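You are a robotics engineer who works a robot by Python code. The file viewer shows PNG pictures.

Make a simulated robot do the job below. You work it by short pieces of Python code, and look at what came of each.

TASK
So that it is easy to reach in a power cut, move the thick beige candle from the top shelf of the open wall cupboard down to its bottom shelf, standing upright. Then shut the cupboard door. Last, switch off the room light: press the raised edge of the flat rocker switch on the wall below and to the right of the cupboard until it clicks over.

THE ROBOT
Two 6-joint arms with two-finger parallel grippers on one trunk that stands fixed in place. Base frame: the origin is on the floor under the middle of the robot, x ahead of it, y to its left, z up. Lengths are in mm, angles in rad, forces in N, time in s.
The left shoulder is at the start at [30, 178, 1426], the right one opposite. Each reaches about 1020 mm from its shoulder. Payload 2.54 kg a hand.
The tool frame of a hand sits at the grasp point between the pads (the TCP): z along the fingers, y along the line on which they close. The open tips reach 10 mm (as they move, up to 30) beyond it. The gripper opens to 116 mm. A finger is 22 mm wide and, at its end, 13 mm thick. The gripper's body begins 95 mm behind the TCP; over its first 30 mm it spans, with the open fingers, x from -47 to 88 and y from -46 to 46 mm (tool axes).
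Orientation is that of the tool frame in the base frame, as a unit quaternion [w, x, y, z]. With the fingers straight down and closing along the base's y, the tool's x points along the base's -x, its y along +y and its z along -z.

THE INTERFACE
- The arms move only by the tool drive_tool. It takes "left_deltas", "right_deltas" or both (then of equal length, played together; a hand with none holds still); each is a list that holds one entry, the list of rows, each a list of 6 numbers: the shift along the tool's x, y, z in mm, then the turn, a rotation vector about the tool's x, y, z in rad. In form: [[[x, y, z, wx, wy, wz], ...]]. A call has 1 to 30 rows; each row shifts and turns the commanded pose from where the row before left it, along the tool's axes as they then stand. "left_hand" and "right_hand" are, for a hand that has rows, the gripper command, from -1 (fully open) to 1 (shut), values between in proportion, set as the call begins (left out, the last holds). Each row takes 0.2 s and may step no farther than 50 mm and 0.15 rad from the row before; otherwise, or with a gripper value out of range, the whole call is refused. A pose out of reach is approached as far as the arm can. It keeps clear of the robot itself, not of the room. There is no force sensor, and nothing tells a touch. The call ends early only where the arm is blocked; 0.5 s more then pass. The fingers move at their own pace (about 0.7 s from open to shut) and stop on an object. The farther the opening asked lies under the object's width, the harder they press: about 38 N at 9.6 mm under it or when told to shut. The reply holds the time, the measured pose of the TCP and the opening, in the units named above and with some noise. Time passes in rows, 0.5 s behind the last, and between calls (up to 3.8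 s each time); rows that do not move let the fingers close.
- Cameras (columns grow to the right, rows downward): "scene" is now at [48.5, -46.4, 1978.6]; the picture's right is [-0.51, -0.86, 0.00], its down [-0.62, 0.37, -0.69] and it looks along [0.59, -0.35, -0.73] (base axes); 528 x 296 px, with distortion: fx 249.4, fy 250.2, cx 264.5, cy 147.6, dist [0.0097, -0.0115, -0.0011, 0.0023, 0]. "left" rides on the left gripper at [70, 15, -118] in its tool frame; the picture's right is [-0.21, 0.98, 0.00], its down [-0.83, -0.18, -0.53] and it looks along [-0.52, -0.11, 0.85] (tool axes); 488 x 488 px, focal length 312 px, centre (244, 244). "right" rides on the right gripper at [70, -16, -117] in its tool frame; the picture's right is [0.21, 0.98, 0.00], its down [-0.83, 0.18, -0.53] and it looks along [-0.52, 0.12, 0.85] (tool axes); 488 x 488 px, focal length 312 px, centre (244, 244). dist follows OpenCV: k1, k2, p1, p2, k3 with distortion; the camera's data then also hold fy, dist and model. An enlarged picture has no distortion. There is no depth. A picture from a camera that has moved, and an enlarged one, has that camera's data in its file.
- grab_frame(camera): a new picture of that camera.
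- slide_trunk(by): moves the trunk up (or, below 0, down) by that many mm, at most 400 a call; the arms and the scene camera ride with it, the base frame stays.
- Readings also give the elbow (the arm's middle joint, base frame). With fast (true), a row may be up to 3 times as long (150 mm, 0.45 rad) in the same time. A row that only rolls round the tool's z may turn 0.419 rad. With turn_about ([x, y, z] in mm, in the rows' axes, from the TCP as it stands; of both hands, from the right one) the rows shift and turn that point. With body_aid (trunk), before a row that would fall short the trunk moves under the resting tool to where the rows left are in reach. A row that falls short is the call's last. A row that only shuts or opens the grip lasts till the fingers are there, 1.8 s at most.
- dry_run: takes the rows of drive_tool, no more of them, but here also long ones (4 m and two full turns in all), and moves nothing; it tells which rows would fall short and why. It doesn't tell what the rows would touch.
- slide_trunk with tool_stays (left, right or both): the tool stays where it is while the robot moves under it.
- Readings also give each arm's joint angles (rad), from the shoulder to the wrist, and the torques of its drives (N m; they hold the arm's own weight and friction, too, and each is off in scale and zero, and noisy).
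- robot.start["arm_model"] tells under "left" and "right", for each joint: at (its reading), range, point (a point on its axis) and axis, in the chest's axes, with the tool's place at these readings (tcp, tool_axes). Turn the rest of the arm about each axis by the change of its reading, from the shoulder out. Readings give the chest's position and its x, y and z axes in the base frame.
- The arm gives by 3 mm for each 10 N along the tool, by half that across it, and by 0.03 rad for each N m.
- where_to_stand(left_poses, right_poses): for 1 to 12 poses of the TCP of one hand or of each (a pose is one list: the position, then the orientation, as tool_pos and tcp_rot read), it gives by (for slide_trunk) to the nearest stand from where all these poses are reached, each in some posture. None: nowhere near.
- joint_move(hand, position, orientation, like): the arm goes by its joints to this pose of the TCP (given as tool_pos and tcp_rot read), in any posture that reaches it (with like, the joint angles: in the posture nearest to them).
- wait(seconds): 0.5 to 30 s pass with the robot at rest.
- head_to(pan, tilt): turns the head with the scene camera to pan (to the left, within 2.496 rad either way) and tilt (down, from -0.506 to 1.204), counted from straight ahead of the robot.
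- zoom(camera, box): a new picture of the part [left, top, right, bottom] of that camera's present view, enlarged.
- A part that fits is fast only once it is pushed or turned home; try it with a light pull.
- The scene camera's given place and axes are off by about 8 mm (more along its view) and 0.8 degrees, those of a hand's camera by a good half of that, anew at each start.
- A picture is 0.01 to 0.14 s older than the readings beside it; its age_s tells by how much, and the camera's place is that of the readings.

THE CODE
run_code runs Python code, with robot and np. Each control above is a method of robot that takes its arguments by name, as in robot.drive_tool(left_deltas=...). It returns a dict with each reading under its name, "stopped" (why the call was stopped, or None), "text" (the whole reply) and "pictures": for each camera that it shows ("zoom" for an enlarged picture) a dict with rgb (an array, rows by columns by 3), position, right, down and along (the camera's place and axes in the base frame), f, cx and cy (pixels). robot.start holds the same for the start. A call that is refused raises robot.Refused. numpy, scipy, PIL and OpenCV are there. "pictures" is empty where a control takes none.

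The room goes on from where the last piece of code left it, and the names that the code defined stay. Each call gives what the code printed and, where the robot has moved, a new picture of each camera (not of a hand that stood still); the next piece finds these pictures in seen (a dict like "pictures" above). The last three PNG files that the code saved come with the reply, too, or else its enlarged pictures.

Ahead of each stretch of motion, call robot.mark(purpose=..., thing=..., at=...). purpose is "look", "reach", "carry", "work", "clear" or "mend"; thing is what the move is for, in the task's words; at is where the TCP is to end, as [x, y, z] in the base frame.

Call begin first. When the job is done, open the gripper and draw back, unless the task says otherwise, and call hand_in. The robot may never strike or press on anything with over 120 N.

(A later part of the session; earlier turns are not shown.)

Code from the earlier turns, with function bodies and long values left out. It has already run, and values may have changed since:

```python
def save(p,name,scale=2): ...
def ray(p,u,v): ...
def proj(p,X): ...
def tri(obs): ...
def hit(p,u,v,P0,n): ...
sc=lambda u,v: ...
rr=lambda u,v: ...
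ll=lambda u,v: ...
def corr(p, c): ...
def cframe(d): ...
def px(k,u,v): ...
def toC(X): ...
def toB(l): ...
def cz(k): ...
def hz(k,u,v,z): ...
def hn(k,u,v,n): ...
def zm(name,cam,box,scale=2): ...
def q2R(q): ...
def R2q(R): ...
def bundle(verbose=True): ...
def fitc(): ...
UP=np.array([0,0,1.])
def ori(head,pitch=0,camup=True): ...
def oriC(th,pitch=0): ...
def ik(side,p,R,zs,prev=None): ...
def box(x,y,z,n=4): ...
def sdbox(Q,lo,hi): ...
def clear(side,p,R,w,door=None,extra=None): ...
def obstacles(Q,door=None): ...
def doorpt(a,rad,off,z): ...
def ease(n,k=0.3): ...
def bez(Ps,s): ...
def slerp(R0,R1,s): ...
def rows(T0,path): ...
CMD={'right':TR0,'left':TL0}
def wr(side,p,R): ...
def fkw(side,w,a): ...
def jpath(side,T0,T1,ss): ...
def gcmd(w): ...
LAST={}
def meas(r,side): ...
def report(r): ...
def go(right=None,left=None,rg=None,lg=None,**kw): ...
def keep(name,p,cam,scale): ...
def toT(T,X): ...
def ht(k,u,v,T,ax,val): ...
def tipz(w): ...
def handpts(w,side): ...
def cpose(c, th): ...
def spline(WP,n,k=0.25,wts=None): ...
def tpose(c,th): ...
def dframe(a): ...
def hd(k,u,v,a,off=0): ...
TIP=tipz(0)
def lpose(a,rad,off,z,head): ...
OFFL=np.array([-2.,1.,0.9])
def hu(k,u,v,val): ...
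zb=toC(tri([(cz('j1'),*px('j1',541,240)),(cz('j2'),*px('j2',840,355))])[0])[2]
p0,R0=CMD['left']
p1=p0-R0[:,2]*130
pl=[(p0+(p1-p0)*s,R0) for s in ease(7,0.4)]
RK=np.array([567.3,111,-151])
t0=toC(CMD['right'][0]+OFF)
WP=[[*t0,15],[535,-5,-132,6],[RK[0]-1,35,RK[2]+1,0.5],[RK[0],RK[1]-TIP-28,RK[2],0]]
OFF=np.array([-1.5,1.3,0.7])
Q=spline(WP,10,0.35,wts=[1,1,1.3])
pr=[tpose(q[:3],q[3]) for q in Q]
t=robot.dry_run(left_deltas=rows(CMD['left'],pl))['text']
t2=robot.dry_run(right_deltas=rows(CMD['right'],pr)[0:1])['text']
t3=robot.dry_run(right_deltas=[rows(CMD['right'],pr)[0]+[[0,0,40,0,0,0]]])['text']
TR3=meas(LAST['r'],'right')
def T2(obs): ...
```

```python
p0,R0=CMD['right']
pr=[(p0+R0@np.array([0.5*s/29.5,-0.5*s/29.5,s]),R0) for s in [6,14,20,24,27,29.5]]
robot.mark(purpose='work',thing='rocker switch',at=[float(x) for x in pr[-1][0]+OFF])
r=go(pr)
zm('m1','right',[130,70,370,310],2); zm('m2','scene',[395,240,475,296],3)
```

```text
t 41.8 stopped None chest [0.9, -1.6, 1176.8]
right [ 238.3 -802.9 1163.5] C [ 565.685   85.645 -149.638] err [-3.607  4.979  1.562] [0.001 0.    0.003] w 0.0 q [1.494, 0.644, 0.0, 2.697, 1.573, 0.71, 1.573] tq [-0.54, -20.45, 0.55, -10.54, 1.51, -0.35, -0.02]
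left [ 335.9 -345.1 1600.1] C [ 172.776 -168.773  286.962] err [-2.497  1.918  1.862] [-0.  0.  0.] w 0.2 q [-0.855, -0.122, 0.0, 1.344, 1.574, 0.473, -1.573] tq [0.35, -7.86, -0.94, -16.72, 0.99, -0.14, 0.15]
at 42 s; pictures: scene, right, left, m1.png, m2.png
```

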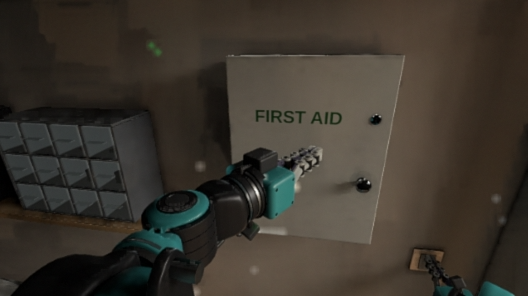

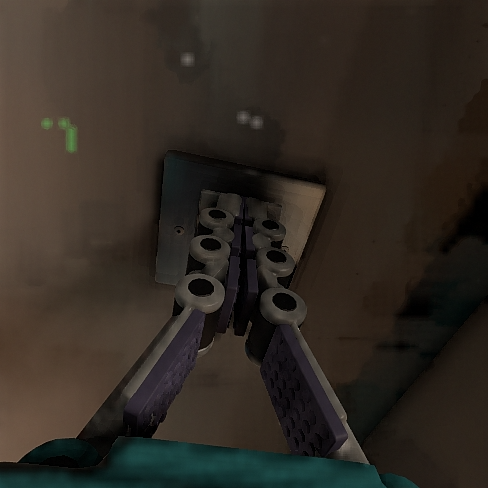

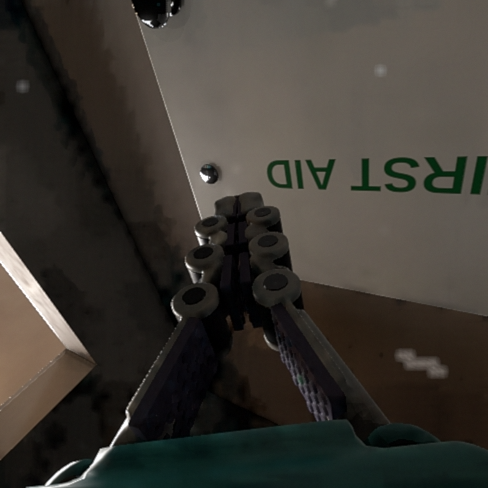

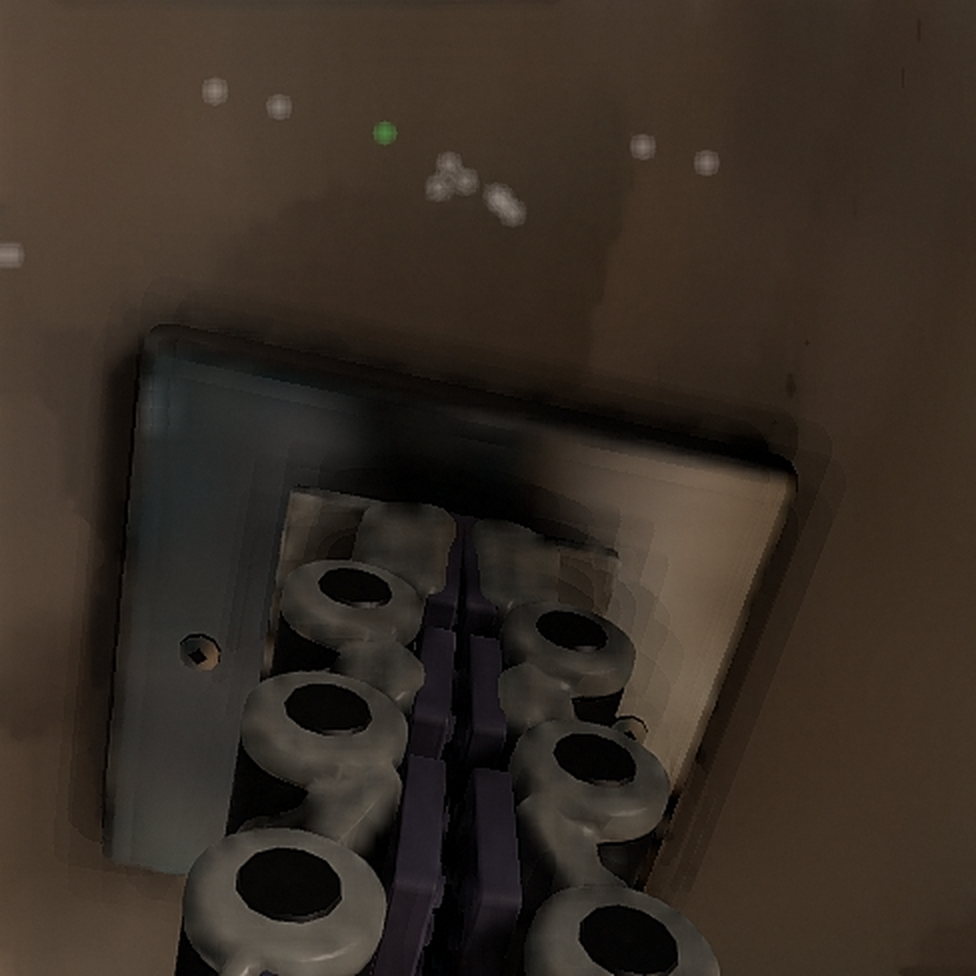

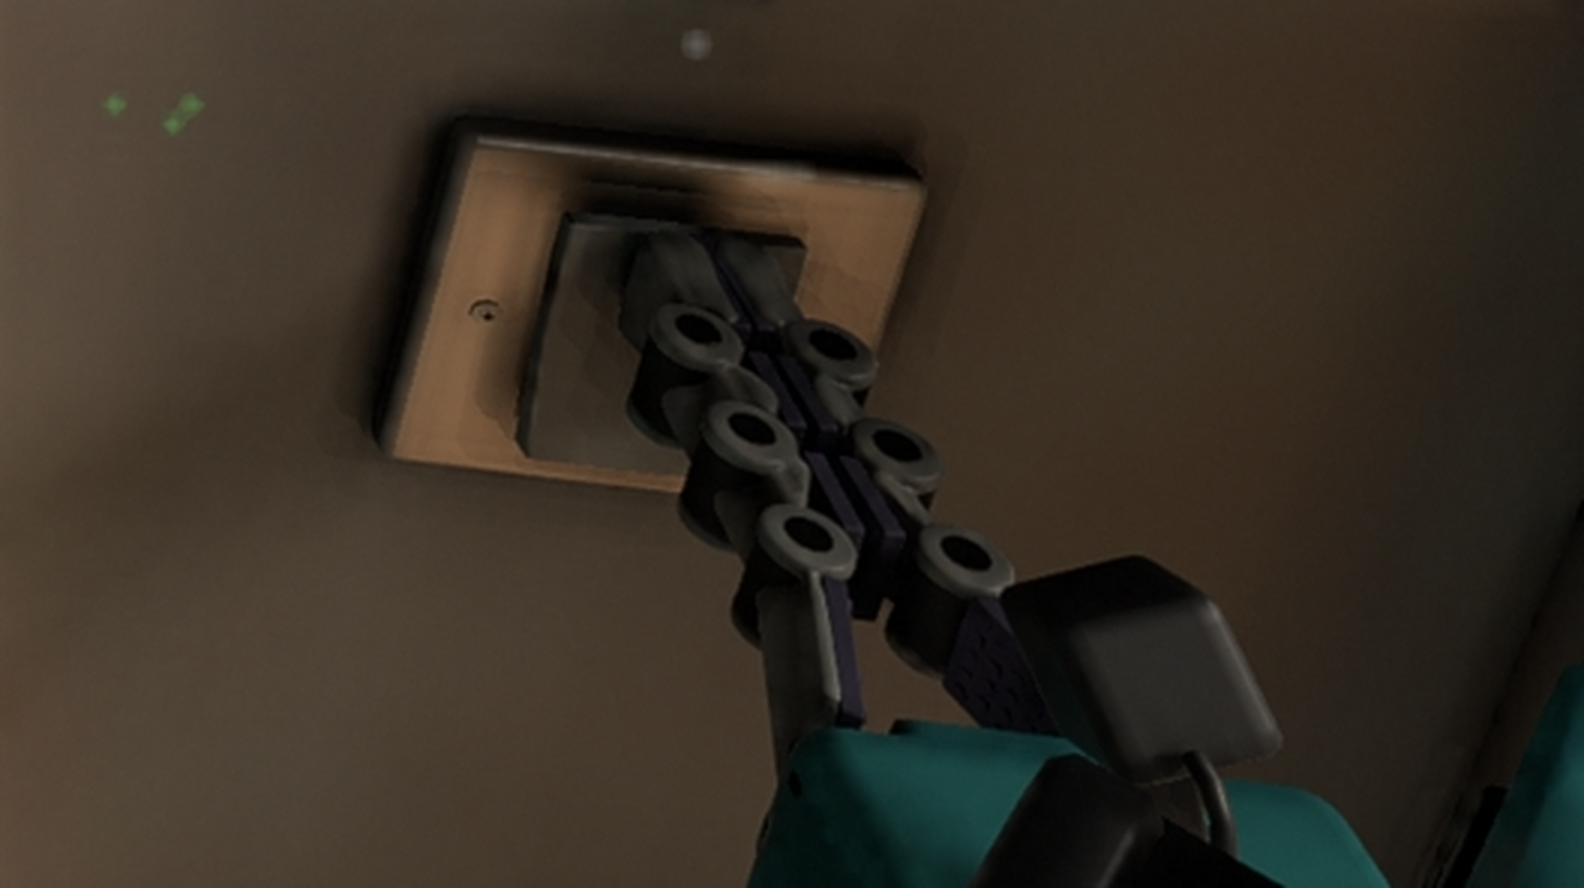

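```python
p0,R0=CMD['right']
a=[(p0-R0[:,2]*s,R0) for s in [8,24,42]]
b=[(p0-R0[:,2]*(42+78*s)+UP*35*s,R0) for s in ease(5,0.4)]
t=robot.dry_run(right_deltas=rows(CMD['right'],a+b))['text']; print(t)
robot.mark(purpose='clear',thing='rocker switch',at=[float(x) for x in b[-1][0]+OFF])
r=go(a)
if t.startswith('every row'):
    r=go(b,[CMD['left']]*5,rg=-1.0,lg=-1.0)
zm('n1','scene',[395,240,475,296],2); zm('n2','scene',[350,222,390,252],2)
print(proj(cz('n2'),doorpt(0,358,0,-11))*2)
```

```text
every row is in reach
t 43.0 stopped None chest [2.6, -2.9, 1175.8]
right [ 209.3 -778.2 1162.2] C [ 568.699   47.672 -150.938] err [-2.887  0.002  0.262] [-0.002  0.     0.003] w 0.0 q [1.555, 0.606, 0.0, 2.759, 1.574, 0.77, 1.571] tq [0.6, -20.57, 0.48, -8.03, 1.25, 0.09, -0.05]
left [ 336.3 -346.1 1600.5] C [ 173.201 -167.783  287.362] err [-2.097  0.918  2.262] [0.002 0.    0.   ] w 0.2 q [-0.855, -0.122, 0.0, 1.344, 1.574, 0.473, -1.573] tq [0.42, -8.23, -0.89, -16.69, 1.06, -0.06, 0.11]
t 44.4 stopped None chest [1.2, -1.5, 1175.7]
right [ 155.1 -720.7 1197.2] C [ 566.308  -31.311 -115.938] err [-1.893  2.387  0.262] [-0.    -0.002  0.001] w 115.9 q [1.703, 0.415, 0.0, 2.737, 1.569, 0.918, 1.573] tq [0.71, -17.24, 0.29, -8.01, 1.44, 0.06, -0.05]
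left [ 334.9 -346.5 1600.4] C [ 174.473 -168.491  287.262] err [-3.497  0.518  2.162] [ 0.005 -0.003  0.001] w 115.6 q [-0.855, -0.122, 0.0, 1.347, 1.581, 0.475, -1.583] tq [0.48, -8.59, -0.68, -16.74, 0.95, -0.08, 0.16]
[524.744 442.232]
at 44 s; pictures: scene, right, left, n1.png, n2.png
```

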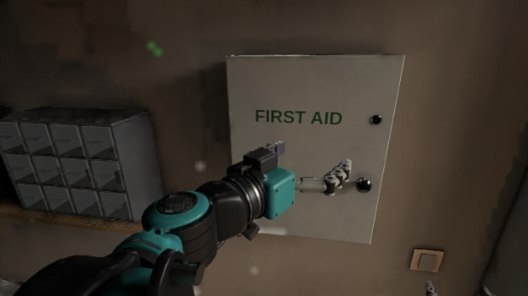

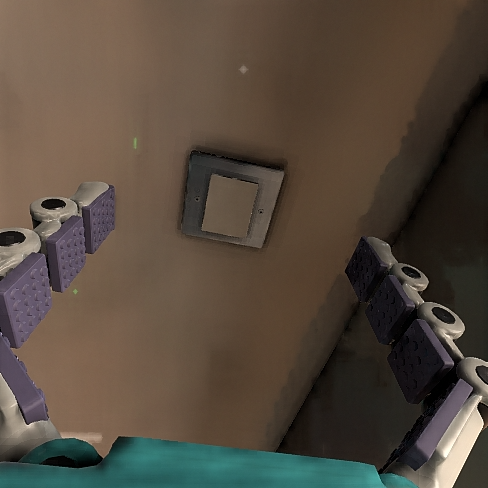

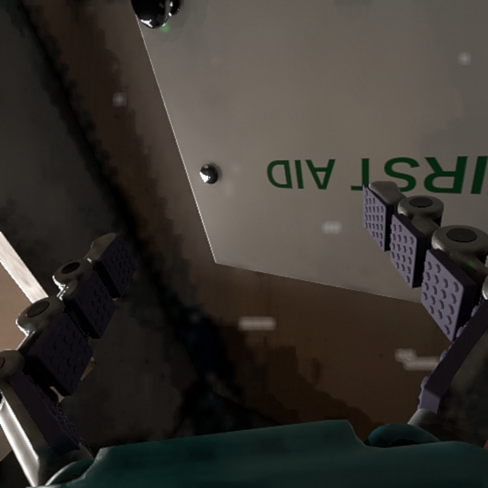

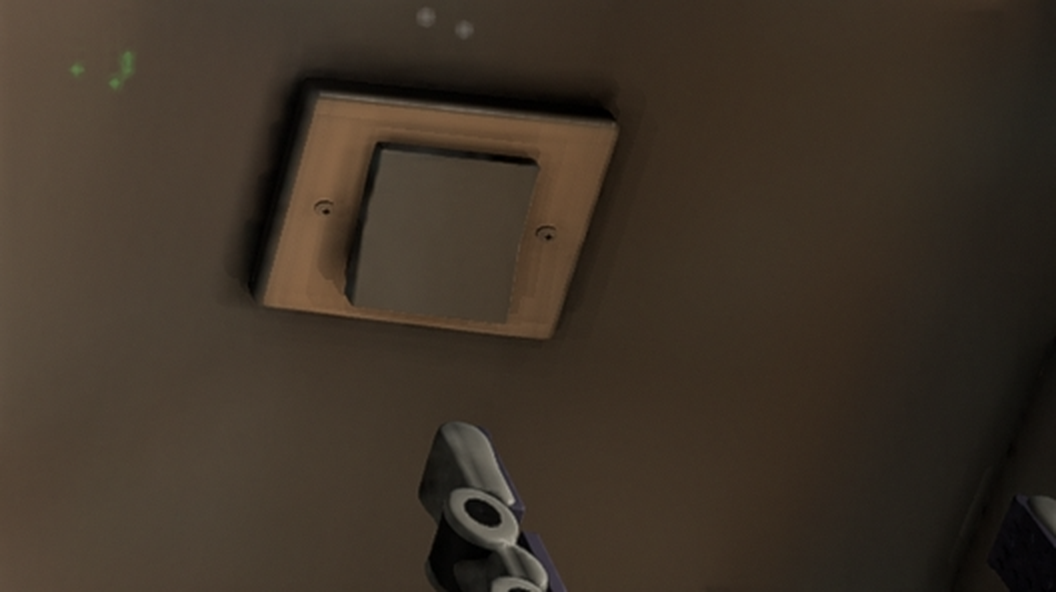

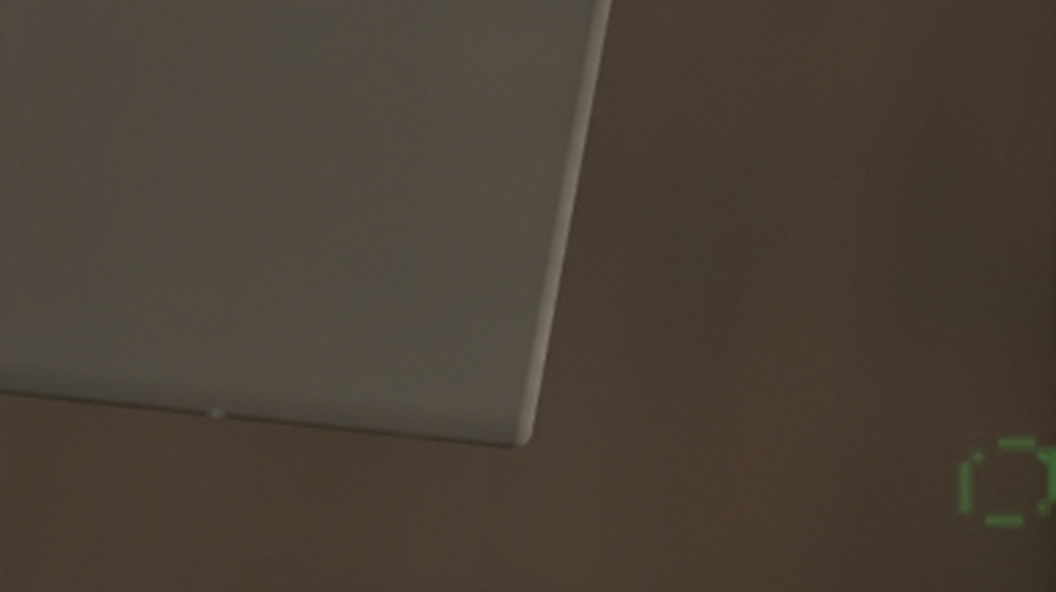

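Request:
hand_in()

```text
Handed in.
```

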